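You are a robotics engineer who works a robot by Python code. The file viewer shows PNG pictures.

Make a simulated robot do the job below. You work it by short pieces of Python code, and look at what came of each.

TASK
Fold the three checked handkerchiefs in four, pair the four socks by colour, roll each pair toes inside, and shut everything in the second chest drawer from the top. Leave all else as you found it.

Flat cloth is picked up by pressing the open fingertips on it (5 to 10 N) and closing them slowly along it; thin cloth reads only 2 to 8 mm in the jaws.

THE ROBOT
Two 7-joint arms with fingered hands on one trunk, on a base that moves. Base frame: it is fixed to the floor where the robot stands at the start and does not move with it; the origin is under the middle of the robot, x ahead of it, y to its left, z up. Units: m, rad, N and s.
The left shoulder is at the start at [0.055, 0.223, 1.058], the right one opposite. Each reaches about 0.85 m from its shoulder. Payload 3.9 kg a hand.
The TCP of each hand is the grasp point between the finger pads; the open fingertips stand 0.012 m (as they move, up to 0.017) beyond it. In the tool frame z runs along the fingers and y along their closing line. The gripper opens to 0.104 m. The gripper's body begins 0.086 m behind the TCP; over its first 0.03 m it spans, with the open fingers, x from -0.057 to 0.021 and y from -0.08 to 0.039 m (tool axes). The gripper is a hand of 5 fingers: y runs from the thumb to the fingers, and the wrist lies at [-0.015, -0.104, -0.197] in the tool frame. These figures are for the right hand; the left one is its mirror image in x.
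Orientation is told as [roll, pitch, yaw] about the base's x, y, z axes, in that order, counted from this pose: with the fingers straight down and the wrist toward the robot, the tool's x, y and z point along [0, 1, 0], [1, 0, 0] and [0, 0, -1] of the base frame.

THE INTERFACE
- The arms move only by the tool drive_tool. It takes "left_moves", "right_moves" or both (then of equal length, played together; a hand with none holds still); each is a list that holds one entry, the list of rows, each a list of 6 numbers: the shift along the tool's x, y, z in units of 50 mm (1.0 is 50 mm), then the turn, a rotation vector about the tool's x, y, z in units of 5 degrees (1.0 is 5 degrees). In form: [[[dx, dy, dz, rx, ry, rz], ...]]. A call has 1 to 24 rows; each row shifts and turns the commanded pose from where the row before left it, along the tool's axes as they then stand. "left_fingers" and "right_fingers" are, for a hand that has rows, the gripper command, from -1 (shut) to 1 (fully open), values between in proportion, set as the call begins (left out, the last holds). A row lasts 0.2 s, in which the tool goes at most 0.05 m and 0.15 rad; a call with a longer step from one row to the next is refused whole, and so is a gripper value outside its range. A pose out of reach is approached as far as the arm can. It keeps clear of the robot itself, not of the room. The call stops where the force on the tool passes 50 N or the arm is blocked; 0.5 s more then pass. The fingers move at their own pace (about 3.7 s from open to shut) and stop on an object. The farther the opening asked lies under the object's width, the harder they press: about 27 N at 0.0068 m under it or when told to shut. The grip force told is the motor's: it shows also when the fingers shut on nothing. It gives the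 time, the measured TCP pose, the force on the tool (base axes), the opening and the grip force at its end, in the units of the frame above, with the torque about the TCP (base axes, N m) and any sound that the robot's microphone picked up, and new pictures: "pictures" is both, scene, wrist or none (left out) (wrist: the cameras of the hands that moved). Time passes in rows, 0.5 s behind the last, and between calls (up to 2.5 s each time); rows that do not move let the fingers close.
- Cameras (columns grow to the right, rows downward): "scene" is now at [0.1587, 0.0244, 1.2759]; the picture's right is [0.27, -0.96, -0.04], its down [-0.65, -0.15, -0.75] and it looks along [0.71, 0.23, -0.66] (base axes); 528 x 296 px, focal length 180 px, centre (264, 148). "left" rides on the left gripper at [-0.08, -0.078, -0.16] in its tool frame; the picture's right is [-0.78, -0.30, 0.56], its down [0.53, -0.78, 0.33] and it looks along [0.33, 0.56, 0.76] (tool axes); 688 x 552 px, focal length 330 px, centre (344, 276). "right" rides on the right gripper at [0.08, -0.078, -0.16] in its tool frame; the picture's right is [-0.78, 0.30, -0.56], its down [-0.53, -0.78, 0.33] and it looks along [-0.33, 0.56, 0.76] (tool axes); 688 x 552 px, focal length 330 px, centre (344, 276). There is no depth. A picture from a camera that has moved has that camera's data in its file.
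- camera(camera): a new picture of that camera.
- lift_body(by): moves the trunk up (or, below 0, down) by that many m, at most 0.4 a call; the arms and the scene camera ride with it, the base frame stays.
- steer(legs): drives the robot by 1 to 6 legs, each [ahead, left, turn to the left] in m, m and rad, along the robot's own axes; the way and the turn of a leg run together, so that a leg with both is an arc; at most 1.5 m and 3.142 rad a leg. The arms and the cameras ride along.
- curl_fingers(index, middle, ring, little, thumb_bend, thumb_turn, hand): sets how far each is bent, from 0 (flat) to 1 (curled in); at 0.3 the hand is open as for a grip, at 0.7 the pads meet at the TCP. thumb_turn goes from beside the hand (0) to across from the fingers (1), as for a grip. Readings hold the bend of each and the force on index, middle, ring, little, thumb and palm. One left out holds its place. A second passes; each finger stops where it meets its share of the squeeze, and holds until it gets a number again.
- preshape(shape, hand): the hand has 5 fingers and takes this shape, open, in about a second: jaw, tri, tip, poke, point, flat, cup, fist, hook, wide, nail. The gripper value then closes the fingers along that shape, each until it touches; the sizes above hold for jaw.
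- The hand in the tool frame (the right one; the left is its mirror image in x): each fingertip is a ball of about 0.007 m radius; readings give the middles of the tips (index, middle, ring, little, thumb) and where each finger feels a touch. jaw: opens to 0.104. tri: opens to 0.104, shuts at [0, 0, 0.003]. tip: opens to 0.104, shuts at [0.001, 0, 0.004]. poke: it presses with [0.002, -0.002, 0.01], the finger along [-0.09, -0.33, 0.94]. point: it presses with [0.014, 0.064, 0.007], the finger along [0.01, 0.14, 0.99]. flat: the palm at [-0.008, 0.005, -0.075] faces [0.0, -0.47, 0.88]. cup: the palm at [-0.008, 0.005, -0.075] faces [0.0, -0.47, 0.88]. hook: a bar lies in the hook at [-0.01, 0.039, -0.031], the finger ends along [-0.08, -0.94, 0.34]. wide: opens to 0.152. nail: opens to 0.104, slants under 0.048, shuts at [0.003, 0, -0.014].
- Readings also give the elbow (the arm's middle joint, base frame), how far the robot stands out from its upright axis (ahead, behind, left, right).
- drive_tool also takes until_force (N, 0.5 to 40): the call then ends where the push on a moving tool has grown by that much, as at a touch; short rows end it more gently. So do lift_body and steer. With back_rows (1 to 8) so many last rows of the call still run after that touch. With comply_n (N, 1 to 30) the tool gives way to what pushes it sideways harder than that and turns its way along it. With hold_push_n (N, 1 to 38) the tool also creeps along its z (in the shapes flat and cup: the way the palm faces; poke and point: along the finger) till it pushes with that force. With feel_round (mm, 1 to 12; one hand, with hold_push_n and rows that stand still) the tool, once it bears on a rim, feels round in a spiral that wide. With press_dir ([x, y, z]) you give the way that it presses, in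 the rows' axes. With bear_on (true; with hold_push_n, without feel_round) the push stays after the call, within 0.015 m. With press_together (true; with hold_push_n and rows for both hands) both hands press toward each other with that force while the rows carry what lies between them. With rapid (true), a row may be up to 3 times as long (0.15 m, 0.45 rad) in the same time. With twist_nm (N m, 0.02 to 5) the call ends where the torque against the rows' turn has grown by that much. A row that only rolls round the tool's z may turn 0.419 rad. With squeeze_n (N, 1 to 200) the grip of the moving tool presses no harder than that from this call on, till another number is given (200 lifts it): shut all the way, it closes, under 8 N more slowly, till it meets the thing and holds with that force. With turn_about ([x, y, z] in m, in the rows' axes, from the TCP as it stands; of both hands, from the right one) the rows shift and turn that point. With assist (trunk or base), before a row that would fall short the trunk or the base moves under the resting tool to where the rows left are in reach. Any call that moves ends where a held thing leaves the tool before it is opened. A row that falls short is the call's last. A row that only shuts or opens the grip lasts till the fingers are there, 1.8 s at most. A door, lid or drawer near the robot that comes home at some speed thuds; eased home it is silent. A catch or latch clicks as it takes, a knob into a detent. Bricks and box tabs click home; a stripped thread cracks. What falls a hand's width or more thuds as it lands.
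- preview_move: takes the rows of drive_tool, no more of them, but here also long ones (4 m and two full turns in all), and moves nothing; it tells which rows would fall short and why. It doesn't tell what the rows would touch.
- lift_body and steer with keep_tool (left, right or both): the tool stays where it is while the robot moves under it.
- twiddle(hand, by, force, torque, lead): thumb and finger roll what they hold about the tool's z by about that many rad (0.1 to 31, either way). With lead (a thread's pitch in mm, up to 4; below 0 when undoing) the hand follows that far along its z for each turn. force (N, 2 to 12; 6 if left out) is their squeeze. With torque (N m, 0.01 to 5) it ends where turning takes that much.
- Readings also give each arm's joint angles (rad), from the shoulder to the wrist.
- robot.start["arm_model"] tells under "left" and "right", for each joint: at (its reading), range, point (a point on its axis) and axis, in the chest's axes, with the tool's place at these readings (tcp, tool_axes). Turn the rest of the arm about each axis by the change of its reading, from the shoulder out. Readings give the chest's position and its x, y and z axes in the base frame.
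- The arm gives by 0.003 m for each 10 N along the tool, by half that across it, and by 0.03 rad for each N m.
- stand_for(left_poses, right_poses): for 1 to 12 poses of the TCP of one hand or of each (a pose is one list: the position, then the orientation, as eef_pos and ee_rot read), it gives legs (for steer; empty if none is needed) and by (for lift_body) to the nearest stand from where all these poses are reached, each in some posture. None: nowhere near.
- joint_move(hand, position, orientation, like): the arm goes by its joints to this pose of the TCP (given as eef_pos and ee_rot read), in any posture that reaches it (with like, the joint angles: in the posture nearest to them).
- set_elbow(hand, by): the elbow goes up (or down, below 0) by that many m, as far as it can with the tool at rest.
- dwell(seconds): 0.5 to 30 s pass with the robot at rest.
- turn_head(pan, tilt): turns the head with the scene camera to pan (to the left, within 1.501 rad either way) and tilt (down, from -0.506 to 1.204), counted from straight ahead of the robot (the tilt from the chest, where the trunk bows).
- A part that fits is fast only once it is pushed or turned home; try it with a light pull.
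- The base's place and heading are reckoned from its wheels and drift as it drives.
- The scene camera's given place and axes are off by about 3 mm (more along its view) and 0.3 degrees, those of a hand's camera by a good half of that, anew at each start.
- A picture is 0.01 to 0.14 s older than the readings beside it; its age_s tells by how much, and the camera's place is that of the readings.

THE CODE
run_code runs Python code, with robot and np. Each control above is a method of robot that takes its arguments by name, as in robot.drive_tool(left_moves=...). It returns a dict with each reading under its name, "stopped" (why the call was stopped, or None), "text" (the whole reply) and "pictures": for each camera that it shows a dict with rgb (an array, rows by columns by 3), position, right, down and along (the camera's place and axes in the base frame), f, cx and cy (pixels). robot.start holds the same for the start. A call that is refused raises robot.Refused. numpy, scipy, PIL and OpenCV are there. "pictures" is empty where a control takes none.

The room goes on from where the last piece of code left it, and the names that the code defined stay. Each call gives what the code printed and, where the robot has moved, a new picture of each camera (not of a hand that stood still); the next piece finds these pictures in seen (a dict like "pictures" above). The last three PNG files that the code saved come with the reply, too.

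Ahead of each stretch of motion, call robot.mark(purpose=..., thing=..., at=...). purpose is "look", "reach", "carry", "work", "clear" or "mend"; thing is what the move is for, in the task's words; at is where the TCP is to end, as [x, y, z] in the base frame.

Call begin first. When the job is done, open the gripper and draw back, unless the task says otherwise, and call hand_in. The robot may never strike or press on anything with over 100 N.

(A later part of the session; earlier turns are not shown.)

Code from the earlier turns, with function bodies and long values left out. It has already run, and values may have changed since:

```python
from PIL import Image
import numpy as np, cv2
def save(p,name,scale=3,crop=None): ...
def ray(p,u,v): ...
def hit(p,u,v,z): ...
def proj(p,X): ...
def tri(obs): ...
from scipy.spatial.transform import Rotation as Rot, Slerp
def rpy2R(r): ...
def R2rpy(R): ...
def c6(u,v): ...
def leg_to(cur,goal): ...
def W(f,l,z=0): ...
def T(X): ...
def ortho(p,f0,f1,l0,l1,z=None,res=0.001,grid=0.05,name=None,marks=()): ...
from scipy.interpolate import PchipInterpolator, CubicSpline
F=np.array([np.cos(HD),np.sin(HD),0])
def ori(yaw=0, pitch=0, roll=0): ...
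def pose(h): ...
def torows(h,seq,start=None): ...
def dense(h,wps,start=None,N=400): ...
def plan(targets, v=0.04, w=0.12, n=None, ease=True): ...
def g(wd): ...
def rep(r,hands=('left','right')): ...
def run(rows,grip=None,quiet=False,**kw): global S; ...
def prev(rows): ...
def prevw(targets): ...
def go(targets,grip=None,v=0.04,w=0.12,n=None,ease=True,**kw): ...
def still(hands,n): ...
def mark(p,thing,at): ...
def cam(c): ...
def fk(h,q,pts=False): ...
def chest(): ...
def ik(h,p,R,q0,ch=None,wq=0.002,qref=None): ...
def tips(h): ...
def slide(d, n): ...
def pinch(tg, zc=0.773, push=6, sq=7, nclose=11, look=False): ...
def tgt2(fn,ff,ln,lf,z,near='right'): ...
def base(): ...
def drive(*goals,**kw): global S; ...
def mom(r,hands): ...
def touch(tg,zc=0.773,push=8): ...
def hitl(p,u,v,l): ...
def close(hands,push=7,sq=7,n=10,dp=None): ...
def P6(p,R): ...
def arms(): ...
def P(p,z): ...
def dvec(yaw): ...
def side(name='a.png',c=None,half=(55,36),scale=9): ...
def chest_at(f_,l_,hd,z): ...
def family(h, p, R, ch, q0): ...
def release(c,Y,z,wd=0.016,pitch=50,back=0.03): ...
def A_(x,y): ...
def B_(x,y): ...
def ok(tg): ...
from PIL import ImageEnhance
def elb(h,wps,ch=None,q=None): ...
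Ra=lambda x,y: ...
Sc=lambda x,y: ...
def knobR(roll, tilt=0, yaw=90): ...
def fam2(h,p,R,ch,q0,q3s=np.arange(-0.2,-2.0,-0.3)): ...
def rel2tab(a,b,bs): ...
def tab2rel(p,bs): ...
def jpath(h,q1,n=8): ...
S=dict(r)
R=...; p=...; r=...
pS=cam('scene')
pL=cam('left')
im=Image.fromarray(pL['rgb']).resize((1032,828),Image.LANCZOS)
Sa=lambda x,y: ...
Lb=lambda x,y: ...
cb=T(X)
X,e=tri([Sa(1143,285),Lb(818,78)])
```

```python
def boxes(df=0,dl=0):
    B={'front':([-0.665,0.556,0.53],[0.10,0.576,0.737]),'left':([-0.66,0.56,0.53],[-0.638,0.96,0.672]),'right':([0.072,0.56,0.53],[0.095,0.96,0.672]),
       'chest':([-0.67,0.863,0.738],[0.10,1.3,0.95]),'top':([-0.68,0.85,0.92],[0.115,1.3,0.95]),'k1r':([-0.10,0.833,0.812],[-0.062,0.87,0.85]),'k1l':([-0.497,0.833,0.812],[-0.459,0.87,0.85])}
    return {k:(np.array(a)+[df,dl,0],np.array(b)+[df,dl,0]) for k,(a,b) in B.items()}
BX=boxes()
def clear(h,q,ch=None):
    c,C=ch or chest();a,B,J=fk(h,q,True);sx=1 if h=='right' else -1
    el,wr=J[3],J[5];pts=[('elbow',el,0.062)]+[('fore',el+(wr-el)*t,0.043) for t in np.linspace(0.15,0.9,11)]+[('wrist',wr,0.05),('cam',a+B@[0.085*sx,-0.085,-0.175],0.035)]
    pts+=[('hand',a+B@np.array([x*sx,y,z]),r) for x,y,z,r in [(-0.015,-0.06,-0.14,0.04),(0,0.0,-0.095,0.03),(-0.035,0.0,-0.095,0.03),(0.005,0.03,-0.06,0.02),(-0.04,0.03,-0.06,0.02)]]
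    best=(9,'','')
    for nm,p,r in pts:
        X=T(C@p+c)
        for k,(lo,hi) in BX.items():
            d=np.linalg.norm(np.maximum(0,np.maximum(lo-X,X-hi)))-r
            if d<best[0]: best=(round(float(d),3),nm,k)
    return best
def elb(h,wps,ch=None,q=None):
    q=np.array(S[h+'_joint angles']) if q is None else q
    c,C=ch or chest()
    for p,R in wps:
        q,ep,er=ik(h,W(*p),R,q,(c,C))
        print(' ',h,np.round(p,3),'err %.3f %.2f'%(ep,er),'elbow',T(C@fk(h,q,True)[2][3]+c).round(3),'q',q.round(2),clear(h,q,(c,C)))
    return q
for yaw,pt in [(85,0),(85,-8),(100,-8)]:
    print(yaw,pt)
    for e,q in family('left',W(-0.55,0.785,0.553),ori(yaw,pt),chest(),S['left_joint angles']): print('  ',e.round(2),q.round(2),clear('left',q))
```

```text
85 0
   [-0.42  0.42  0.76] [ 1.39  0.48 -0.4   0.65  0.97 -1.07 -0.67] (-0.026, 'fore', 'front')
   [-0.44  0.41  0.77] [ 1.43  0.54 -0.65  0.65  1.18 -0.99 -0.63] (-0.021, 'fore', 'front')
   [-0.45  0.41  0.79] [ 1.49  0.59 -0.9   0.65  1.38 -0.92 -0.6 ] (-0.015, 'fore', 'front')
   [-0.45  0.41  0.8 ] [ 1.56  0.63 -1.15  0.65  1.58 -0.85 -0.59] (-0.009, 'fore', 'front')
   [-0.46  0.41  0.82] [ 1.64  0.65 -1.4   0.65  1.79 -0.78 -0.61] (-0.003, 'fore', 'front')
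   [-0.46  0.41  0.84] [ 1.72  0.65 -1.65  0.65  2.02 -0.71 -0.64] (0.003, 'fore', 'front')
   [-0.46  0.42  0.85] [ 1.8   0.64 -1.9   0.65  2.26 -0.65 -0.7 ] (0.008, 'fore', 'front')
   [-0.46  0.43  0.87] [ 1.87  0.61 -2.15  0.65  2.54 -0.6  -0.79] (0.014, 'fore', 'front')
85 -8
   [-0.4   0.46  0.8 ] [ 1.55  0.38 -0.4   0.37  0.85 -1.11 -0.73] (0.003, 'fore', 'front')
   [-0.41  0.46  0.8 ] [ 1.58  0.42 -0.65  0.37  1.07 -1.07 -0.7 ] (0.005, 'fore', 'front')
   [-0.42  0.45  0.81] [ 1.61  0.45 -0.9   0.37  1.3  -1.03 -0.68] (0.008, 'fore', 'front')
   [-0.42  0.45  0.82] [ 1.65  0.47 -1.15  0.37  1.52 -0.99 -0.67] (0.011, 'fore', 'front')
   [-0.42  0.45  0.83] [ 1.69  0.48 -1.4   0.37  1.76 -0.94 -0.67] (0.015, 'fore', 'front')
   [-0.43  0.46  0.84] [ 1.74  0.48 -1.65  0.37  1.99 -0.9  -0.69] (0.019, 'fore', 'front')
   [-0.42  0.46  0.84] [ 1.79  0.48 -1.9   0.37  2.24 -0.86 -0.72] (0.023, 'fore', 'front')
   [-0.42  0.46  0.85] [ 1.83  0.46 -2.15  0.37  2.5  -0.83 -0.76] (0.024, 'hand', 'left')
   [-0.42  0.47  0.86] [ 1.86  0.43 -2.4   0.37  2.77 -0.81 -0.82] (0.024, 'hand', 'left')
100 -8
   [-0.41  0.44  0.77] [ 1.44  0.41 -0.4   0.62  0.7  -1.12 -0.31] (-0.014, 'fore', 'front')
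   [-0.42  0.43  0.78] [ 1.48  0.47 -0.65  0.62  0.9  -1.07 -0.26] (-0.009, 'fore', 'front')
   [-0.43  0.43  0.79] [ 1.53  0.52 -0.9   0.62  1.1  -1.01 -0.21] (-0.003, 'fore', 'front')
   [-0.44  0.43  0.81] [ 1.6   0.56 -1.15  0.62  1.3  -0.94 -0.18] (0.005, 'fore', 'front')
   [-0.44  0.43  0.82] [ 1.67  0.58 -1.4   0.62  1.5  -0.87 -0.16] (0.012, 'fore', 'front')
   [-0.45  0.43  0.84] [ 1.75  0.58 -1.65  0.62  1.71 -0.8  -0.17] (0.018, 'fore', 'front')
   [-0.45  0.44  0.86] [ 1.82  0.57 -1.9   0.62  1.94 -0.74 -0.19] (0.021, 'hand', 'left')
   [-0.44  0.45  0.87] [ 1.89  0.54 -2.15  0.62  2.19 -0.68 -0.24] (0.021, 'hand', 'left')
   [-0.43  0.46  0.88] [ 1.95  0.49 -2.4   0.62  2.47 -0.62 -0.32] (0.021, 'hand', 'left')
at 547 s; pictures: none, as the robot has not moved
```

```python
qn=np.array([1.2,0.55,-1.2,1.0,1.3,-0.7,0.0])
for fb,lb,hd in [(0.04,0.26,105),(0.04,0.32,105),(0.03,0.30,115)]:
  for z in (1.0,1.06,1.12):
    ch=chest_at(fb,lb,hd,z);s=''
    for h,p,R in [('left',(-0.55,0.785,0.553),ori(100,-3)),('left',(-0.42,0.775,0.553),ori(90,-3)),('left',(-0.275,0.775,0.553),ori(90,-3)),('right',(-0.13,0.775,0.553),ori(95,-3)),('right',(0.0,0.785,0.553),ori(100,-3))]:
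        q,ep,er=ik(h,W(*p),R,qn,ch);cl=clear(h,q,ch)
        s+=' | %.3f q4 %.1f c %.3f %s'%(ep,q[3],cl[0],cl[1])
    print(fb,lb,hd,z,s)
```

```text
0.04 0.26 105 1.0  | 0.000 q4 0.9 c 0.014 fore | 0.000 q4 1.3 c 0.006 fore | 0.000 q4 1.6 c -0.006 fore | 0.000 q4 1.4 c 0.033 fore | 0.000 q4 1.8 c 0.008 hand
0.04 0.26 105 1.06  | 0.001 q4 0.2 c 0.024 hand | 0.000 q4 1.0 c 0.020 fore | 0.000 q4 1.3 c 0.008 fore | 0.000 q4 1.2 c 0.040 fore | 0.000 q4 1.5 c 0.008 hand
0.04 0.26 105 1.12  | 0.035 q4 0.1 c 0.032 fore | 0.000 q4 0.5 c 0.030 fore | 0.000 q4 1.0 c 0.023 fore | 0.000 q4 0.8 c 0.051 fore | 0.000 q4 1.2 c 0.008 hand
0.04 0.32 105 1.0  | 0.000 q4 1.2 c 0.018 fore | 0.000 q4 1.6 c 0.010 fore | 0.000 q4 1.8 c -0.007 fore | 0.000 q4 1.6 c 0.032 fore | 0.000 q4 1.9 c 0.008 hand
0.04 0.32 105 1.06  | 0.000 q4 0.8 c 0.023 hand | 0.000 q4 1.3 c 0.021 fore | 0.000 q4 1.6 c 0.006 fore | 0.000 q4 1.3 c 0.049 fore | 0.000 q4 1.7 c 0.008 hand
0.04 0.32 105 1.12  | 0.007 q4 0.1 c 0.028 hand | 0.000 q4 0.9 c 0.031 fore | 0.000 q4 1.3 c 0.019 fore | 0.000 q4 1.0 c 0.057 fore | 0.000 q4 1.4 c 0.008 hand
0.03 0.3 115 1.0  | 0.000 q4 0.9 c 0.011 fore | 0.000 q4 1.4 c 0.001 fore | 0.000 q4 1.6 c -0.012 fore | 0.000 q4 1.7 c 0.031 fore | 0.000 q4 2.0 c 0.008 hand
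0.03 0.3 115 1.06  | 0.000 q4 0.3 c 0.023 hand | 0.000 q4 1.0 c 0.016 fore | 0.000 q4 1.3 c 0.004 fore | 0.000 q4 1.5 c 0.057 fore | 0.000 q4 1.8 c 0.008 hand
0.03 0.3 115 1.12  | 0.033 q4 0.1 c 0.033 fore | 0.000 q4 0.5 c 0.029 fore | 0.000 q4 1.0 c 0.021 fore | 0.000 q4 1.2 c 0.058 wrist | 0.000 q4 1.5 c 0.008 hand
at 547 s; pictures: none, as the robot has not moved
```

```python
bs0=np.array(base());print(bs0)
pt=rel2tab(0.52,-0.36,bs0);print(pt)
Rt=ori(bs0[2]+45,25)
qT,ep,er=ik('right',W(pt[0],pt[1],0.74),Rt,np.array([0.9,0.7,-0.9,1.6,1.6,-0.9,0.0]));print(qT,ep,er)
p,R=pose('right');p=T(p)
wp=[((p[0]+0.003,p[1]-0.035,p[2]),R),((p[0]+0.12,p[1]-0.06,p[2]+0.02),R)]
q1=elb('right',wp)
def jwps(h,qs,n=10):
    c,C=chest();out=[]
    f=PchipInterpolator(np.linspace(0,1,len(qs)),np.array(qs))
    for t in np.linspace(0,1,n+1)[1:]:
        q=f(t);a,B,J=fk(h,q,True);out.append((tuple(T(C@a+c)),C@B))
        print('  tcp',T(C@a+c).round(2),'z',T(C@B[:,2]).round(1),'wrist',T(C@J[5]+c).round(2),'elbow',T(C@J[3]+c).round(2),clear(h,q))
    return out
qm=(q1+qT)/2;qm[5]=-0.7
w2=jwps('right',[q1,qm,qT])
```

```text
[  0.0514   0.1876 109.1485]
[0.2209 0.7969]
[ 1.3004  1.6842 -1.0645  1.9017  2.5301 -0.6062 -1.1263] 6.125447303785487e-05 0.0006065301606823172
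  right [-0.084  0.505  0.627] err 0.000 0.00 elbow [0.26  0.335 0.582] q [ 0.23  0.14 -1.34  1.71 -2.22 -1.5   1.24] (0.088, 'hand', 'front')
  right [0.033 0.48  0.647] err 0.000 0.00 elbow [0.371 0.335 0.617] q [ 0.1   0.47 -1.39  1.99 -2.3  -1.59  1.25] (0.113, 'hand', 'front')
  tcp [0.02 0.54 0.54] z [ 0.   1.  -0.3] wrist [0.1  0.33 0.55] elbow [0.39 0.38 0.63] (0.036, 'hand', 'front')
  tcp [0.04 0.59 0.45] z [ 0.1  0.9 -0.5] wrist [0.13 0.4  0.54] elbow [0.41 0.43 0.65] (-0.013, 'hand', 'front')
  tcp [0.09 0.62 0.4 ] z [ 0.2  0.7 -0.7] wrist [0.16 0.46 0.54] elbow [0.43 0.47 0.67] (0.015, 'hand', 'front')
  tcp [0.13 0.65 0.38] z [ 0.2  0.6 -0.8] wrist [0.19 0.53 0.56] elbow [0.45 0.5  0.71] (0.023, 'hand', 'front')
  tcp [0.18 0.68 0.38] z [ 0.3  0.4 -0.8] wrist [0.22 0.59 0.59] elbow [0.46 0.52 0.74] (0.043, 'hand', 'right')
  tcp [0.21 0.71 0.42] z [ 0.3  0.3 -0.9] wrist [0.25 0.65 0.63] elbow [0.48 0.53 0.78] (0.061, 'hand', 'right')
  tcp [0.23 0.73 0.47] z [ 0.3  0.2 -1. ] wrist [0.28 0.69 0.68] elbow [0.5  0.53 0.83] (0.07, 'hand', 'right')
  tcp [0.23 0.75 0.54] z [ 0.1  0.1 -1. ] wrist [0.32 0.72 0.74] elbow [0.51 0.52 0.86] (0.079, 'hand', 'right')
  tcp [0.22 0.78 0.63] z [-0.1  0.1 -1. ] wrist [0.35 0.73 0.81] elbow [0.52 0.5  0.9 ] (0.089, 'hand', 'right')
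  tcp [0.22 0.8  0.74] z [-0.4  0.2 -0.9] wrist [0.39 0.73 0.87] elbow [0.53 0.47 0.93] (0.116, 'hand', 'chest')
at 547 s; pictures: none, as the robot has not moved
```

```python
c,C=chest()
for q in ([0.1,0.6,-0.5,1.9,-2.2,-0.35,1.6],[0.0,0.6,-0.3,2.0,-2.2,-0.35,1.8],[-0.1,0.55,-0.3,2.0,-2.2,-0.35,2.0],[0.1,0.7,-0.4,1.9,-2.2,-0.35,2.0]):
    a,B,J=fk('right',np.array(q),True);print(q,'tcp',T(C@a+c).round(2),'z',T(C@B[:,2]).round(2),'y',T(C@B[:,1]).round(2),'wrist',T(C@J[5]+c).round(2),'elbow',T(C@J[3]+c).round(2),clear('right',np.array(q)))
for pos,R_ in [((0.24,0.62,0.62),knobR(-10,35,100)),((0.25,0.62,0.66),knobR(0,45,105)),((0.25,0.62,0.70),knobR(10,55,110))]:
    print('--');p,R=pose('right');p=T(p)
    P_,Rs_=dense('right',[((p[0]+0.003,p[1]-0.035,p[2]),R),((0.10,0.47,0.64),Rot.from_matrix(R).as_matrix()),((0.22,0.52,0.65),R_),(pos,R_)])
    elb('right',[(T(a),b) for a,b in zip(P_[1:],Rs_[1:])])
```

```text
[0.1, 0.6, -0.5, 1.9, -2.2, -0.35, 1.6] tcp [0.04 0.72 0.53] z [-0.2   0.94 -0.29] y [-0.87 -0.03  0.49] wrist [0.18 0.55 0.55] elbow [0.41 0.37 0.64] (-0.03, 'hand', 'right')
[0.0, 0.6, -0.3, 2.0, -2.2, -0.35, 1.8] tcp [0.09 0.75 0.58] z [-0.16  0.94 -0.3 ] y [-0.77  0.07  0.63] wrist [0.21 0.56 0.58] elbow [0.42 0.35 0.65] (-0.022, 'hand', 'right')
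[-0.1, 0.55, -0.3, 2.0, -2.2, -0.35, 2.0] tcp [0.09 0.71 0.54] z [-0.22  0.85 -0.47] y [-0.65  0.23  0.72] wrist [0.21 0.52 0.56] elbow [0.42 0.32 0.65] (-0.02, 'hand', 'right')
[0.1, 0.7, -0.4, 1.9, -2.2, -0.35, 2.0] tcp [0.08 0.76 0.54] z [-0.25  0.88 -0.4 ] y [-0.76  0.08  0.65] wrist [0.22 0.58 0.56] elbow [0.43 0.39 0.66] (-0.02, 'hand', 'right')
--
  right [-0.084  0.505  0.627] err 0.000 0.00 elbow [0.26  0.335 0.582] q [ 0.23  0.14 -1.34  1.71 -2.22 -1.5   1.24] (0.088, 'hand', 'front')
  right [0.1  0.47 0.64] err 0.000 0.00 elbow [0.424 0.345 0.65 ] q [ 0.04  0.65 -1.41  2.04 -2.33 -1.72  1.33] (0.123, 'hand', 'front')
  right [0.22 0.52 0.65] err 0.000 0.00 elbow [0.528 0.439 0.817] q [-0.04  1.33 -1.48  2.48 -1.9  -1.76  1.84] (0.115, 'hand', 'front')
  right [0.24 0.62 0.62] err 0.000 0.00 elbow [0.528 0.472 0.853] q [ 0.16  1.47 -1.3   2.38 -1.55 -1.59  2.09] (0.116, 'hand', 'front')
--
  right [-0.084  0.505  0.627] err 0.000 0.00 elbow [0.26  0.335 0.582] q [ 0.23  0.14 -1.34  1.71 -2.22 -1.5   1.24] (0.088, 'hand', 'front')
  right [0.1  0.47 0.64] err 0.000 0.00 elbow [0.424 0.345 0.65 ] q [ 0.04  0.65 -1.41  2.04 -2.33 -1.72  1.33] (0.123, 'hand', 'front')
  right [0.22 0.52 0.65] err 0.015 0.08 elbow [0.531 0.444 0.83 ] q [-0.05  1.37 -1.48  2.48 -1.82 -1.74  2.04] (0.124, 'hand', 'front')
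  right [0.25 0.62 0.66] err 0.014 0.08 elbow [0.525 0.49  0.926] q [ 0.13  1.7  -1.3   2.48 -1.46 -1.56  2.37] (0.142, 'hand', 'front')
--
  right [-0.084  0.505  0.627] err 0.000 0.00 elbow [0.26  0.335 0.582] q [ 0.23  0.14 -1.34  1.71 -2.22 -1.5   1.24] (0.088, 'hand', 'front')
  right [0.1  0.47 0.64] err 0.000 0.00 elbow [0.424 0.345 0.65 ] q [ 0.04  0.65 -1.41  2.04 -2.33 -1.72  1.33] (0.123, 'hand', 'front')
  right [0.22 0.52 0.65] err 0.031 0.17 elbow [0.532 0.451 0.845] q [-0.07  1.43 -1.48  2.48 -1.74 -1.7   2.23] (0.134, 'hand', 'front')
  right [0.25 0.62 0.7 ] err 0.041 0.23 elbow [0.496 0.507 1.02 ] q [ 0.14  2.   -1.3   2.48 -1.46 -1.43  2.83] (0.176, 'hand', 'front')
at 547 s; pictures: none, as the robot has not moved
```

```python
p,R=pose('right');p=T(p)
pl_,Rl_=pose('left');pl_=T(pl_)
mark('clear','knob of the second drawer',(0.19,0.47,0.65))
run(still(['right'],1),grip={'right':0.05},quiet=True)
tg={'right':[((p[0]+0.002,p[1]-0.04,p[2]+0.002),R),((0.03,0.475,0.64),knobR(-18,8,92)),((0.19,0.475,0.645),knobR(-12,18,96))],
    'left':[((pl_[0]-0.015,pl_[1]-0.002,pl_[2]),ori(77,11)),((-0.41,0.63,0.835),ori(86,6)),((-0.51,0.615,0.83),ori(100,0))]}
elb('right',tg['right']);elb('left',tg['left'])
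if ok(tg):
    go(tg,v=0.035)
    r=robot.lift_body(by=0.15,keep_tool='both');S=dict(r);rep(r,['left','right']);arms()
    r=robot.turn_head(pan=0.2,tilt=1.0);S=dict(r)
    save(r['pictures']['scene'],'s.png',2)
else: print(prevw(tg)['text'])
```

```text
right [-0.085  0.5    0.629] err 0.000 0.00 elbow [0.259 0.331 0.583] q [ 0.23  0.13 -1.35  1.71 -2.22 -1.5   1.24] (0.093, 'hand', 'front')
  right [0.03  0.475 0.64 ] err 0.000 0.00 elbow [0.376 0.337 0.619] q [ 0.1   0.48 -1.42  2.   -2.26 -1.58  1.31] (0.114, 'hand', 'front')
  right [0.19  0.475 0.645] err 0.000 0.00 elbow [0.498 0.386 0.732] q [-0.03  1.01 -1.5   2.23 -2.2  -1.86  1.64] (0.135, 'hand', 'front')
  left [-0.339  0.646  0.835] err 0.000 0.00 elbow [-0.504  0.312  0.815] q [ 1.42  0.93 -0.49  2.07  1.27 -1.47  0.3 ] (0.159, 'hand', 'top')
  left [-0.41   0.63   0.835] err 0.000 0.00 elbow [-0.515  0.285  0.83 ] q [ 1.43  1.03 -0.47  1.96  1.29 -1.54  0.28] (0.158, 'hand', 'front')
  left [-0.51   0.615  0.83 ] err 0.000 0.00 elbow [-0.521  0.268  0.845] q [ 1.47  1.1  -0.48  1.75  1.24 -1.6   0.25] (0.145, 'hand', 'front')
3 rows: right hand would fall short: row 3 (row 3: the arm would meet the robot's body; short by 0.11 m and 0.14 rad; another posture of the arm reaches the last pose; with assist the robot looks for a place from which the rows are in reach)
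left fingertips at the last pose, as now bent (base frame): [[0.718, 0.367, 0.826], [0.716, 0.384, 0.827], [0.713, 0.4, 0.83], [0.714, 0.416, 0.843], [0.685, 0.374, 0.828]]
right fingertips at the last pose, as now bent (base frame): [[0.439, -0.272, 0.674], [0.439, -0.288, 0.679], [0.434, -0.306, 0.677], [0.422, -0.318, 0.686], [0.416, -0.289, 0.611]]
right hand would fall short: row 3 (row 3: the arm would meet the robot's body; short by 0.11 m and 0.14 rad; another posture of the arm reaches the last pose; with assist the robot looks for a place from which the rows are in reach)
left fingertips at the last pose, as now bent (base frame): [[0.718, 0.367, 0.826], [0.716, 0.384, 0.827], [0.713, 0.4, 0.83], [0.714, 0.416, 0.843], [0.685, 0.374, 0.828]]
right fingertips at the last pose, as now bent (base frame): [[0.439, -0.272, 0.674], [0.439, -0.288, 0.679], [0.434, -0.306, 0.677], [0.422, -0.318, 0.686], [0.416, -0.289, 0.611]]
at 550 s; pictures: scene, right
```

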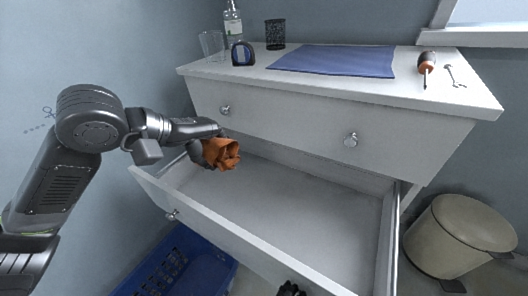

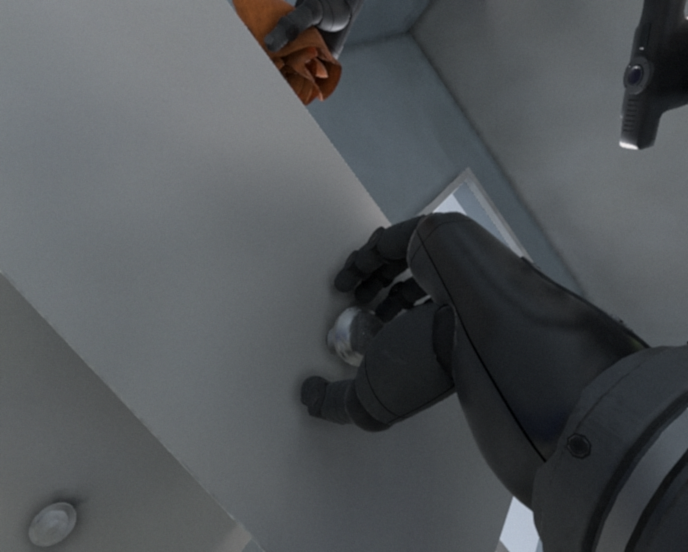

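```python
p,R=pose('right');p=T(p)
for alt in ([((p[0]+0.002,p[1]-0.04,p[2]+0.002),R),((0.06,0.515,0.645),knobR(-15,5,95)),((0.19,0.53,0.66),knobR(-5,10,100))],
            [((p[0]+0.002,p[1]-0.04,p[2]+0.002),R),((0.06,0.515,0.645),knobR(-5,5,100)),((0.18,0.53,0.66),knobR(15,10,110))]):
    tg['right']=alt
    good=ok(tg);print(good)
    if good: break
elb('right',tg['right'])
if good:
    go(tg,v=0.035)
    r=robot.lift_body(by=0.15,keep_tool='both');S=dict(r);rep(r,['left','right']);arms()
    r=robot.turn_head(pan=0.2,tilt=1.0);S=dict(r)
    save(r['pictures']['scene'],'s.png',2)
else: print(prevw(tg)['text'])
```

```text
True
  right [-0.085  0.5    0.628] err 0.000 0.00 elbow [0.26  0.332 0.583] q [ 0.23  0.13 -1.35  1.7  -2.23 -1.49  1.23] (0.093, 'hand', 'front')
  right [0.06  0.515 0.645] err 0.000 0.00 elbow [0.408 0.373 0.637] q [ 0.16  0.63 -1.37  2.06 -2.22 -1.59  1.45] (0.074, 'hand', 'front')
  right [0.19 0.53 0.66] err 0.000 0.00 elbow [0.5   0.415 0.74 ] q [ 0.08  1.07 -1.4   2.22 -2.15 -1.85  1.84] (0.102, 'hand', 'front')
t 553.3 stopped: None
  right [0.1923 0.5276 0.6571] rpy [-22.9 -79.3 123.8] F [-1.6  0.3  0.4] w 0.0502 gf 0.0 ff [0.0, 0.1, 0.1, 0.1, 0.1, 0.0]
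  left [-0.5082  0.6159  0.8308] rpy [  0.2   0.2 100.1] F [-0.3  0.3 -0.2] w 0.0143 gf 0.2 ff [0.0, 0.0, 0.1, 0.0, 0.1, 0.0]
  > left joints allow a turn about the tool's z of: [1.745, -2.793]
  > right joints allow a turn about the tool's z of: [1.571, -1.396]
t 556.4 stopped: None
  left [-0.5081  0.6149  0.8305] rpy [  0.2   0.2 100.1] F [ 0.   0.3 -0.1] w 0.0143 gf 0.3 ff [0.0, 0.1, 0.1, 0.1, 0.0, 0.0]
  right [0.1915 0.527  0.6567] rpy [-22.9 -79.3 123.8] F [-1.6  0.2  0.6] w 0.0502 gf 0.1 ff [0.0, 0.1, 0.0, 0.1, 0.0, 0.1]
  left elbow [-0.4784  0.2144  0.968 ] q [0.974, 0.983, -0.672, 1.517, 1.068, -1.162, 0.161]
  right elbow [0.4394 0.3586 0.825 ] q [0.072, 0.724, -1.436, 1.468, -1.874, -1.89, 2.267]
  chest [0.0467 0.1918 1.088 ] pitch 0.125 travel [-0.207, 0.185] [0.64, 0.41, 0.56, 0.5]
at 558 s; pictures: scene, right, left, s.png
```

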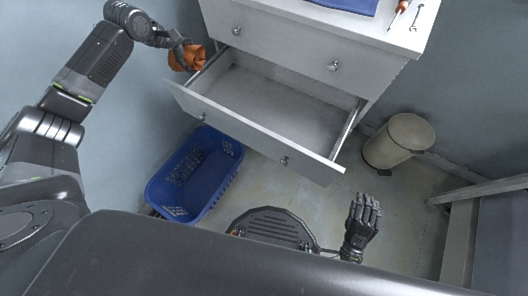

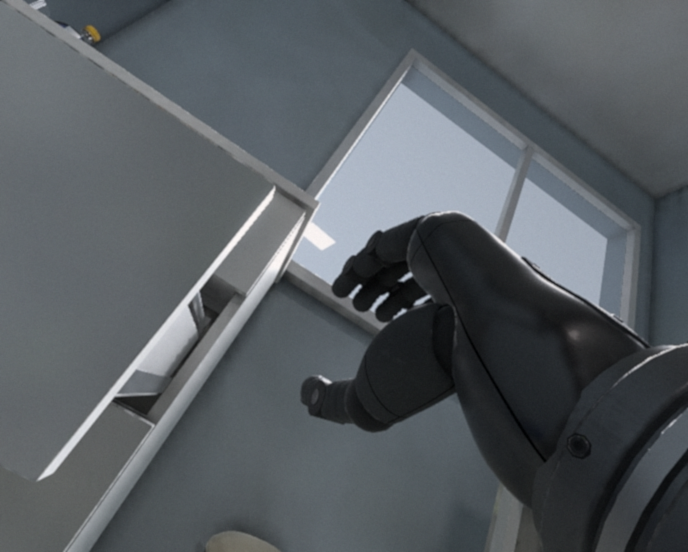

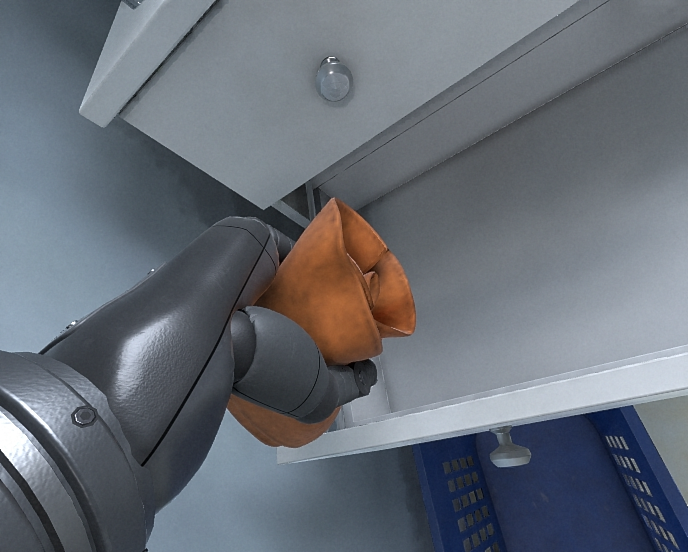

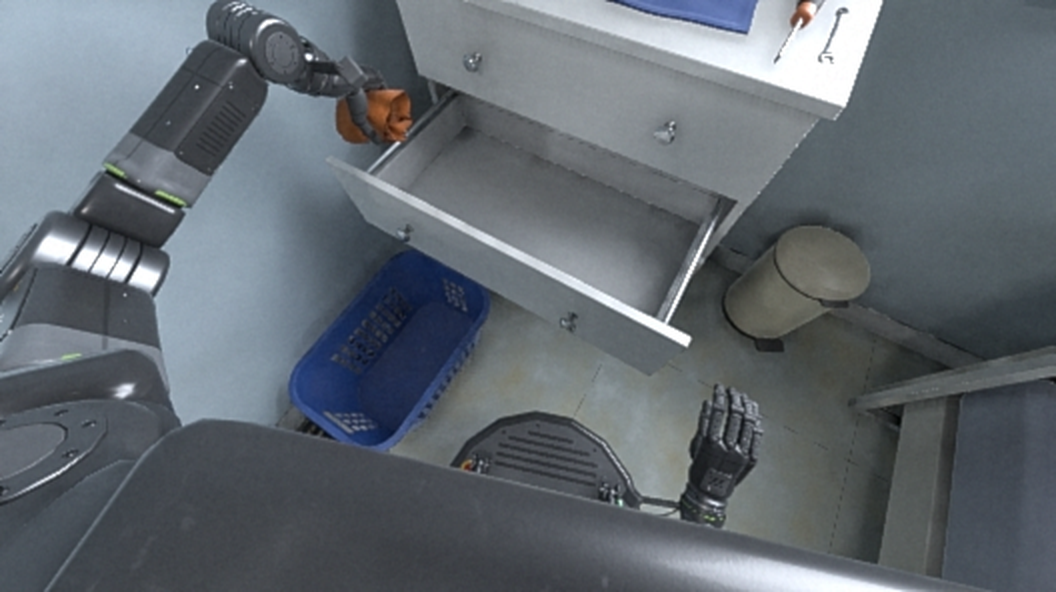

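```python
pS=r['pictures']['scene'];bs0=np.array(base());print(bs0,tab2rel(T(pS['position']),bs0),pS['position'][2])
for z in (0.53,0.74): print('sight line past the chest',z,[tab2rel(T(hit(pS,u,v,z)),bs0).round(3) for u,v in [(230,232),(270,244),(320,256)]])
for z in (0.2,0.3): print('base outline',z,[tab2rel(T(hit(pS,u/2,v/2,z)),bs0).round(3) for u,v in [(452,462),(470,437),(535,411),(572,418),(612,448),(640,497)]])
print('basket',[T(hit(pS,u/2,v/2,0.27)).round(2) for u,v in [(385,450),(430,395),(488,310),(475,280)]])
ch=chest_at(0.04,0.31,106,1.088)
for yaw,pt in [(100,-3),(100,-8)]:
    for e,q in family('left',W(-0.545,0.785,0.553),ori(yaw,pt),ch,S['left_joint angles']): print(yaw,pt,e.round(2),q.round(2),clear('left',q,ch))
```

```text
[  0.0514   0.1876 109.1485] [0.1178 0.0172] 1.2731
sight line past the chest 0.53 [array([0.096, 0.162]), array([0.087, 0.007]), array([ 0.086, -0.173])]
sight line past the chest 0.74 [array([0.102, 0.121]), array([0.096, 0.01 ]), array([ 0.095, -0.119])]
base outline 0.2 [array([0.087, 0.248]), array([0.158, 0.217]), array([0.262, 0.053]), array([ 0.264, -0.054]), array([ 0.208, -0.172]), array([ 0.105, -0.255])]
base outline 0.3 [array([0.09 , 0.227]), array([0.154, 0.199]), array([0.249, 0.049]), array([ 0.25 , -0.047]), array([ 0.199, -0.155]), array([ 0.106, -0.229])]
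basket [array([-0.36,  0.13,  0.27]), array([-0.35,  0.3 ,  0.27]), array([-0.35,  0.59,  0.27]), array([-0.44,  0.66,  0.27])]
100 -3 [-0.39  0.46  0.88] [ 0.87  0.48 -0.4   0.46  1.02 -0.67 -0.6 ] (0.028, 'hand', 'left')
100 -3 [-0.4   0.46  0.89] [ 0.9   0.53 -0.65  0.46  1.22 -0.62 -0.56] (0.028, 'hand', 'left')
100 -3 [-0.4   0.46  0.9 ] [ 0.95  0.56 -0.9   0.46  1.42 -0.56 -0.54] (0.028, 'hand', 'left')
100 -3 [-0.41  0.46  0.91] [ 1.    0.59 -1.15  0.46  1.64 -0.51 -0.53] (0.028, 'hand', 'left')
100 -3 [-0.41  0.47  0.92] [ 1.05  0.6  -1.4   0.46  1.88 -0.46 -0.55] (0.028, 'hand', 'left')
100 -3 [-0.42  0.48  0.93] [ 1.11  0.61 -1.65  0.46  2.14 -0.41 -0.61] (0.028, 'hand', 'left')
100 -3 [-0.42  0.48  0.94] [ 1.17  0.6  -1.9   0.46  2.44 -0.37 -0.7 ] (0.028, 'hand', 'left')
100 -3 [-0.41  0.49  0.94] [ 1.22  0.57 -2.15  0.46  2.79 -0.34 -0.83] (0.028, 'hand', 'left')
at 558 s; pictures: none, as the robot has not moved
```

```python
mark('carry','orange roll',(-0.545,0.785,0.556))
r=drive((0.04,0.32,106),keep_tool='left');rep(r,['left','right']);arms()
pS=r['pictures']['scene'];pL=cam('left')
save(pS,'s.png',2)
print('k1l',proj(pL,W(-0.478,0.842,0.83)),'k2l',proj(pL,W(-0.483,0.532,0.633)),'corner',proj(pS,W(0.0778,0.961,0.539)),proj(pS,W(-0.082,0.842,0.83)))
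tg={'left':[((-0.53,0.70,0.81),ori(100,-3)),((-0.542,0.765,0.70),ori(100,-5)),((-0.545,0.785,0.59),ori(100,-3))]}
print(ok(tg));elb('left',tg['left']+[((-0.545,0.785,0.553),ori(100,-2))])
```

```text
base [  0.0369   0.319  106.6274] None [0.49, 0.41, 0.62, 0.5]
t 561.4 stopped: None
  left [-0.5106  0.6102  0.831 ] rpy [  0.    0.1 100.7] F [-0.3  0.4  0.1] w 0.0143 gf 0.2 ff [0.0, 0.1, 0.1, 0.0, 0.1, 0.0]
  right [0.1958 0.6526 0.6576] rpy [-23.2 -79.4 121.4] F [-1.4  0.3  0.6] w 0.0502 gf 0.0 ff [0.0, 0.0, 0.0, 0.0, 0.1, 0.0]
  left elbow [-0.5049  0.2141  1.108 ] q [0.513, 1.669, -0.639, 1.972, 1.318, -0.693, 0.389]
  right elbow [0.4359 0.4742 0.826 ] q [0.072, 0.724, -1.436, 1.47, -1.876, -1.89, 2.267]
  chest [0.0352 0.324  1.0881] pitch 0.124 travel [-0.205, 0.187] [0.49, 0.41, 0.62, 0.5]
k1l [341.7443  72.9144] k2l [513.9304 455.0345] corner [337.8235 132.2235] [308.5325  94.1932]
True
  left [-0.53  0.7   0.81] err 0.000 0.00 elbow [-0.506  0.303  1.   ] q [ 0.86  1.22 -0.72  1.62  1.2  -1.05  0.19] (0.087, 'hand', 'k1l')
  left [-0.542  0.765  0.7  ] err 0.000 0.00 elbow [-0.472  0.384  0.941] q [ 0.92  0.9  -0.82  1.17  1.11 -0.92  0.  ] (0.043, 'hand', 'chest')
  left [-0.545  0.785  0.59 ] err 0.000 0.00 elbow [-0.425  0.432  0.899] q [ 0.89  0.65 -0.81  0.72  1.19 -0.67 -0.3 ] (0.028, 'hand', 'left')
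  left [-0.545  0.785  0.553] err 0.000 0.00 elbow [-0.401  0.455  0.889] q [ 0.9   0.55 -0.75  0.49  1.29 -0.58 -0.54] (0.027, 'fore', 'front')
at 562 s; pictures: scene, right, left, s.png
```

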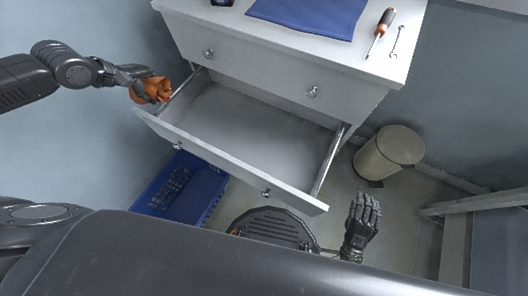

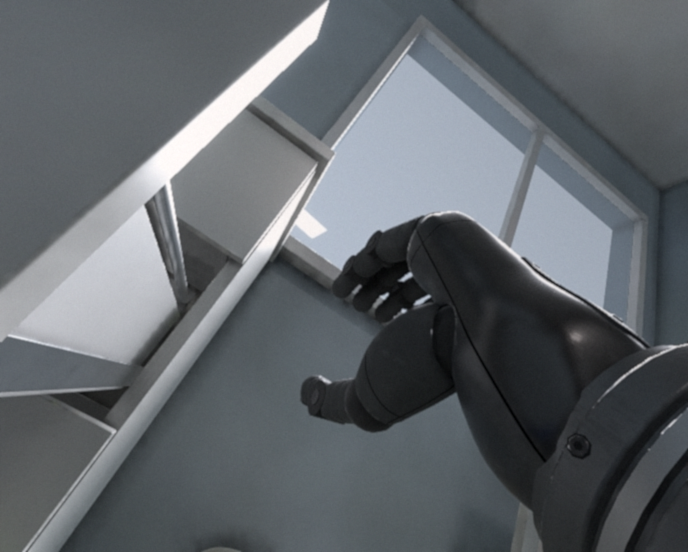

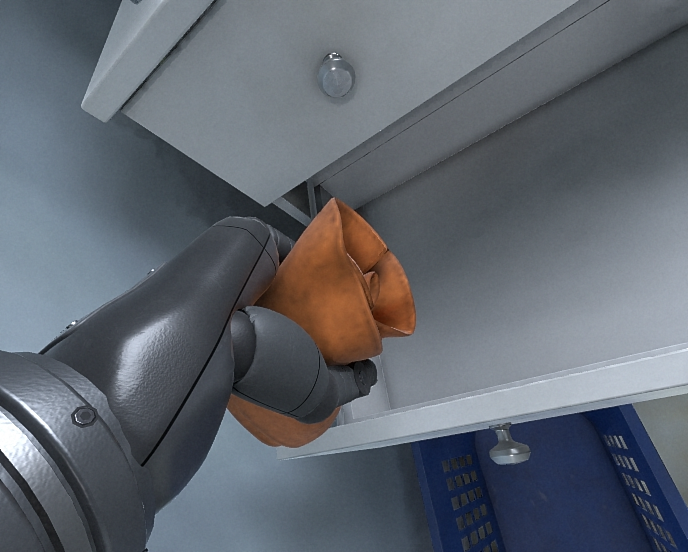

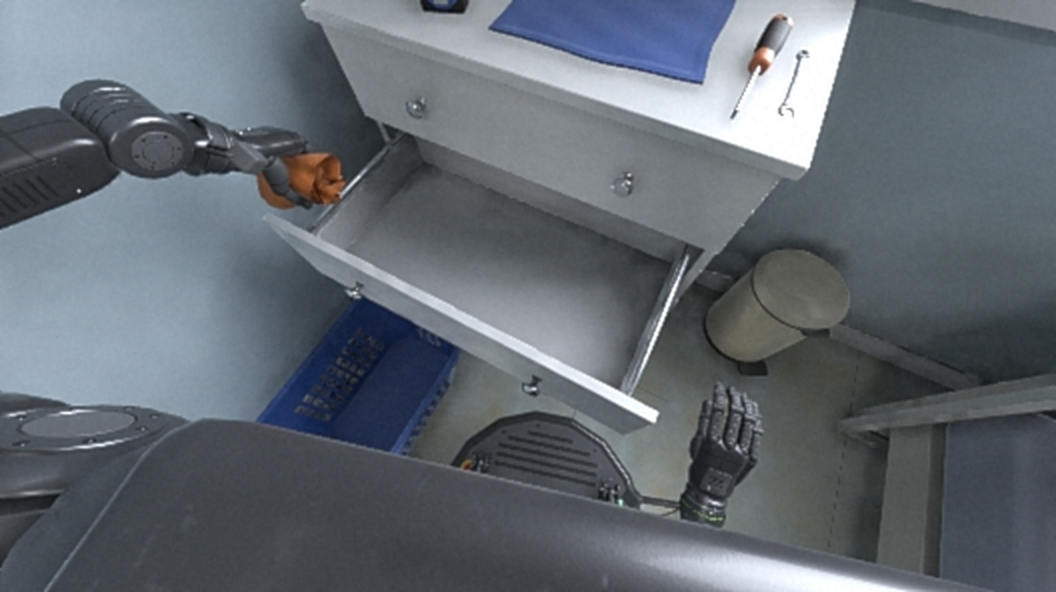

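```python
tg={'left':[((-0.53,0.70,0.81),ori(100,-3)),((-0.542,0.765,0.70),ori(100,-5)),((-0.545,0.795,0.615),ori(100,-3)),((-0.545,0.795,0.578),ori(100,-1))]}
if ok(tg):
    go(tg,v=0.03);arms();print(clear('left',np.array(S['left_joint angles'])))
    side('a.png',(-0.545,0.78,0.57),half=(45,30),scale=10)
```

```text
t 565.3 stopped: None
  left [-0.5455  0.7967  0.5773] rpy [ 0.3  1.2 99.9] F [-0.4 -0.1  0.9] w 0.0143 gf 0.3 ff [0.0, 0.0, 0.0, 0.0, 0.0, 0.0]
  > left joints allow a turn about the tool's z of: [0.0, 0.0]
  left elbow [-0.4071  0.4467  0.887 ] q [0.869, 0.572, -0.639, 0.627, 1.124, -0.649, -0.426]
  right elbow [0.4359 0.4742 0.825 ] q [0.072, 0.724, -1.436, 1.47, -1.876, -1.89, 2.267]
  chest [0.0356 0.3257 1.0881] pitch 0.126 travel [-0.205, 0.187] [0.68, 0.41, 0.5, 0.5]
(0.029, 'hand', 'left')
at 565 s; pictures: scene, left, a.png
```

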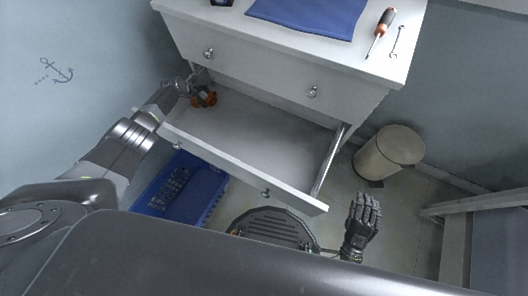

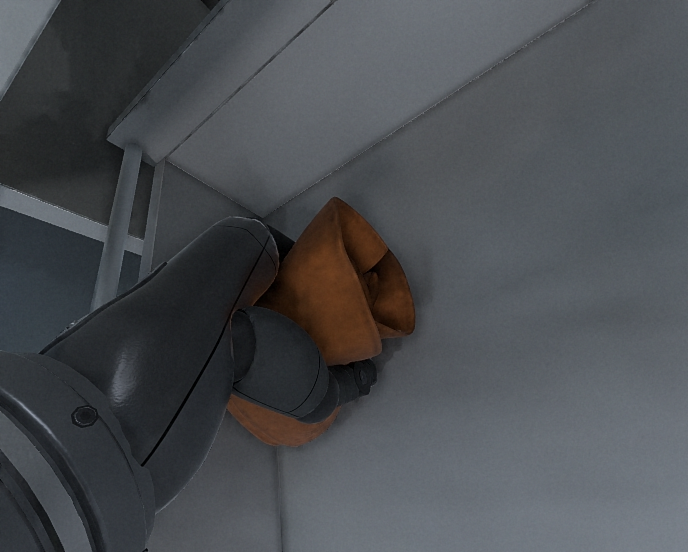

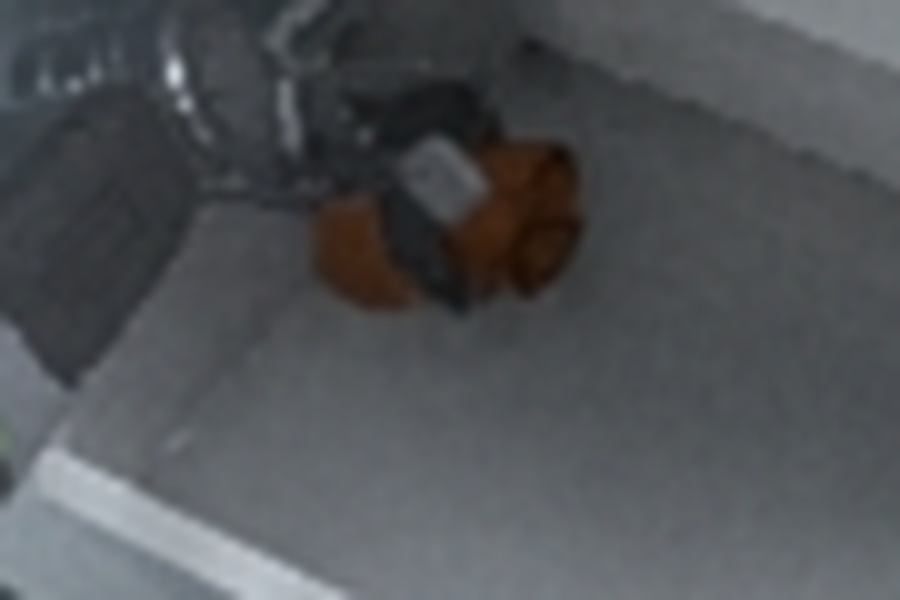

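```python
tg={'left':[((-0.543,0.783,0.560),ori(100,0)),((-0.542,0.780,0.548),ori(100,0))]}
print(ok(tg))
r=go(tg,v=0.004,ease=False,until_force=3);print(tips('left'));arms()
```

```text
True
t 569.1 stopped: stopped in row 3 (left hand): the force on the tool changed by as much as was asked; the commanded pose now lies on the row's line, as far along as the tool got
  left [-0.5453  0.7943  0.5756] rpy [-0.1  0.5 99.9] F [-0.   0.1  1.5] w 0.0143 gf 0.8 ff [0.0, 0.0, 0.0, 0.0, 0.0, 0.0]
  > left joints allow a turn about the tool's z of: [0.0, 0.0]
  > stopped in row 3 (left hand): the force on the tool changed by as much as was asked; the commanded pose now lies on the row's line, as far along as the tool got
[[-0.5412  0.8064  0.5715]
 [-0.5578  0.8008  0.5713]
 [-0.5729  0.7945  0.575 ]
 [-0.5892  0.7936  0.5878]
 [-0.5418  0.7736  0.573 ]]
  left elbow [-0.408   0.4414  0.885 ] q [0.852, 0.579, -0.627, 0.642, 1.136, -0.641, -0.436]
  right elbow [0.4359 0.4742 0.825 ] q [0.072, 0.724, -1.436, 1.47, -1.876, -1.89, 2.265]
  chest [0.0356 0.3257 1.088 ] pitch 0.126 travel [-0.205, 0.187] [0.67, 0.41, 0.5, 0.5]
at 569 s; pictures: scene
```

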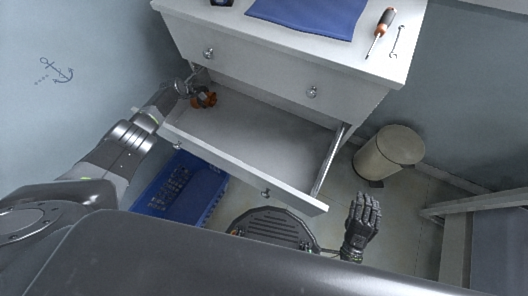

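```python
pL2=cam('left');pS=cam('scene')
im=Image.fromarray(pL2['rgb']).resize((1032,828),Image.LANCZOS); ImageEnhance.Brightness(im).enhance(1.8).save('b.png')
# back floor edge: line in both left pictures -> intersect the two planes
def plane(p,a,b):
    n=np.cross(ray(p,*a),ray(p,*b));n/=np.linalg.norm(n);return n,n@np.array(p['position'])
def edge(pa,a1,a2,pb,b1,b2,fix):
    n1,d1=plane(pa,a1,a2);n2,d2=plane(pb,b1,b2);ax,val=fix
    return T(np.linalg.solve(np.array([n1,n2,ax]),[d1,d2,val]))
im=Image.fromarray(pL['rgb']).resize((1032,828),Image.LANCZOS); ImageEnhance.Contrast(im).enhance(1.6).save('a.png')
```

```text
at 569 s; pictures: b.png, a.png
```

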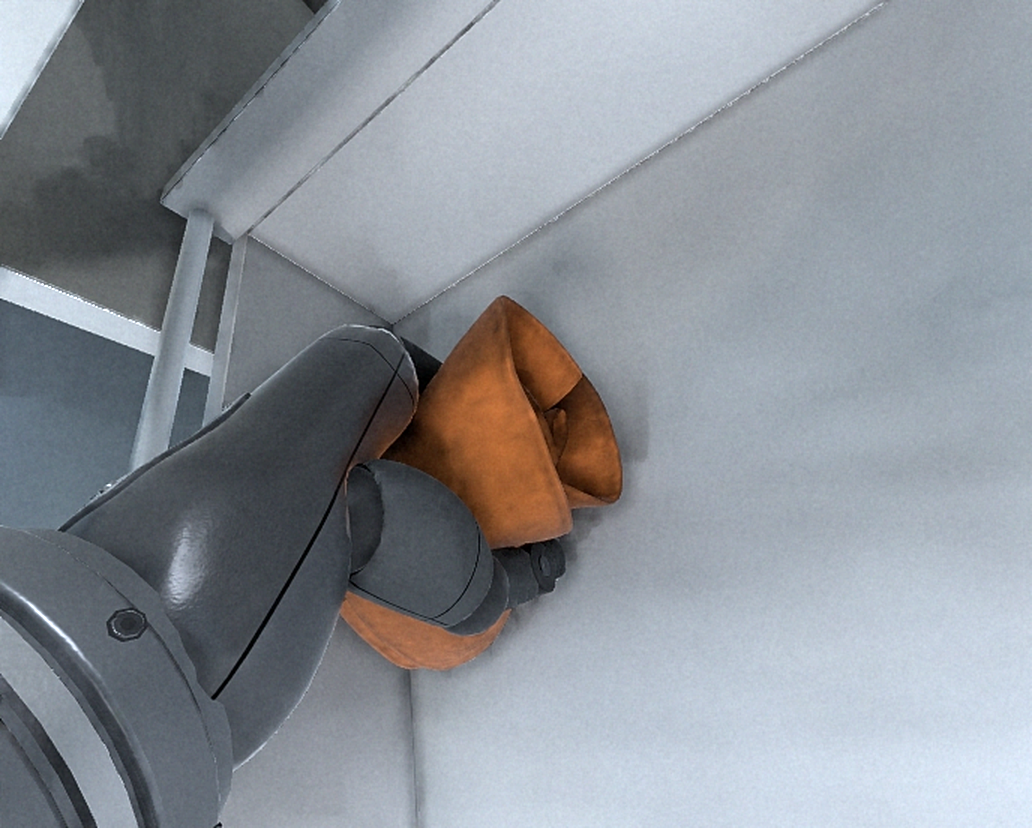

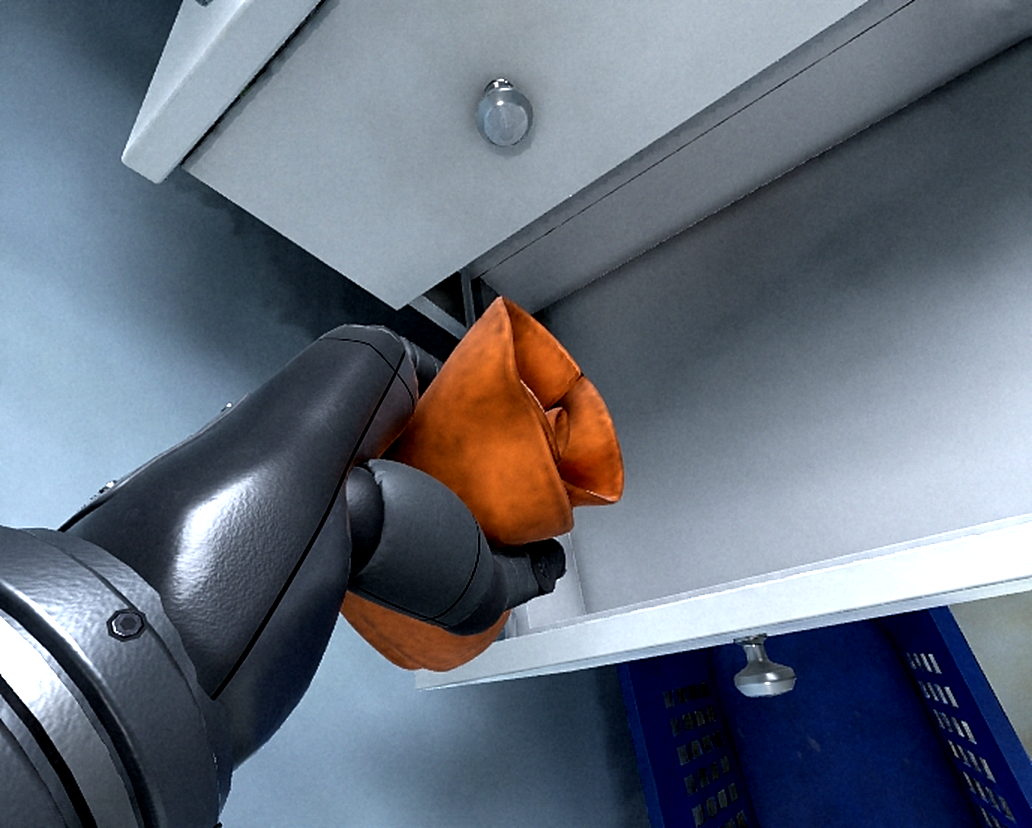

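```python
d15=lambda x,y:(x/1.5,y/1.5)
print(edge(pL,d15(545,308),d15(1030,34),pL2,d15(395,324),d15(888,2),(F,-0.5)))
for z in (0.54,0.55,0.56): print(z,T(hit(pL2,*d15(394,325),z)),T(hit(pL2,*d15(416,826),z)),T(hit(pL,*d15(585,610),z)),T(hit(pS,423/2,160/2,z)))
print(S['left_wrist_force'],S['left_moment'])
```

```text
[-0.5     0.9412  0.5599]
0.54 [-0.6446  0.965   0.54  ] [-0.6483  0.6915  0.54  ] [-0.6371  0.6057  0.54  ] [-0.6455  0.9676  0.54  ]
0.55 [-0.6349  0.9531  0.55  ] [-0.6384  0.6936  0.55  ] [-0.6322  0.6044  0.55  ] [-0.6368  0.9603  0.55  ]
0.56 [-0.6252  0.9413  0.56  ] [-0.6285  0.6958  0.56  ] [-0.6274  0.6032  0.56  ] [-0.6282  0.953   0.56  ]
[0.1, 0.0, 1.5] [0.02, 0.06, -0.01]
at 569 s; pictures: none, as the robot has not moved
```

```python
mark('clear','orange roll',(-0.50,0.68,0.84))
p,R=pose('left');p=T(p)
rows=plan({'left':[((p[0]+0.001,p[1]-0.004,p[2]+0.002),R)]},n=2);rows['left']+=[[0.]*6]*9
r=run(rows,grip={'left':0.082});print(tips('left'))
side('a.png',(-0.545,0.78,0.57),half=(45,30),scale=10)
pL2=cam('left');im=Image.fromarray(pL2['rgb']).resize((1032,828),Image.LANCZOS); ImageEnhance.Brightness(im).enhance(1.8).save('b.png')
```

```text
t 571.4 stopped: None
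  left [-0.5441  0.7901  0.5775] rpy [-0.1  0.5 99.9] F [-0.3  0.4  0.3] w 0.1197 gf 0.1 ff [0.1, 0.0, 0.1, 0.1, 0.0, 0.0]
  > left_mean force: [0.34, 0.31, 0.3]
  > right_mean force: [0.43, 1.24, 0.53]
  > left joints allow a turn about the tool's z of: [0.0, 0.0]
[[-0.5494  0.8568  0.5782]
 [-0.5655  0.8545  0.5778]
 [-0.5833  0.8513  0.5803]
 [-0.5975  0.8471  0.6017]
 [-0.5324  0.7239  0.5808]]
at 571 s; pictures: scene, left, a.png, b.png
```

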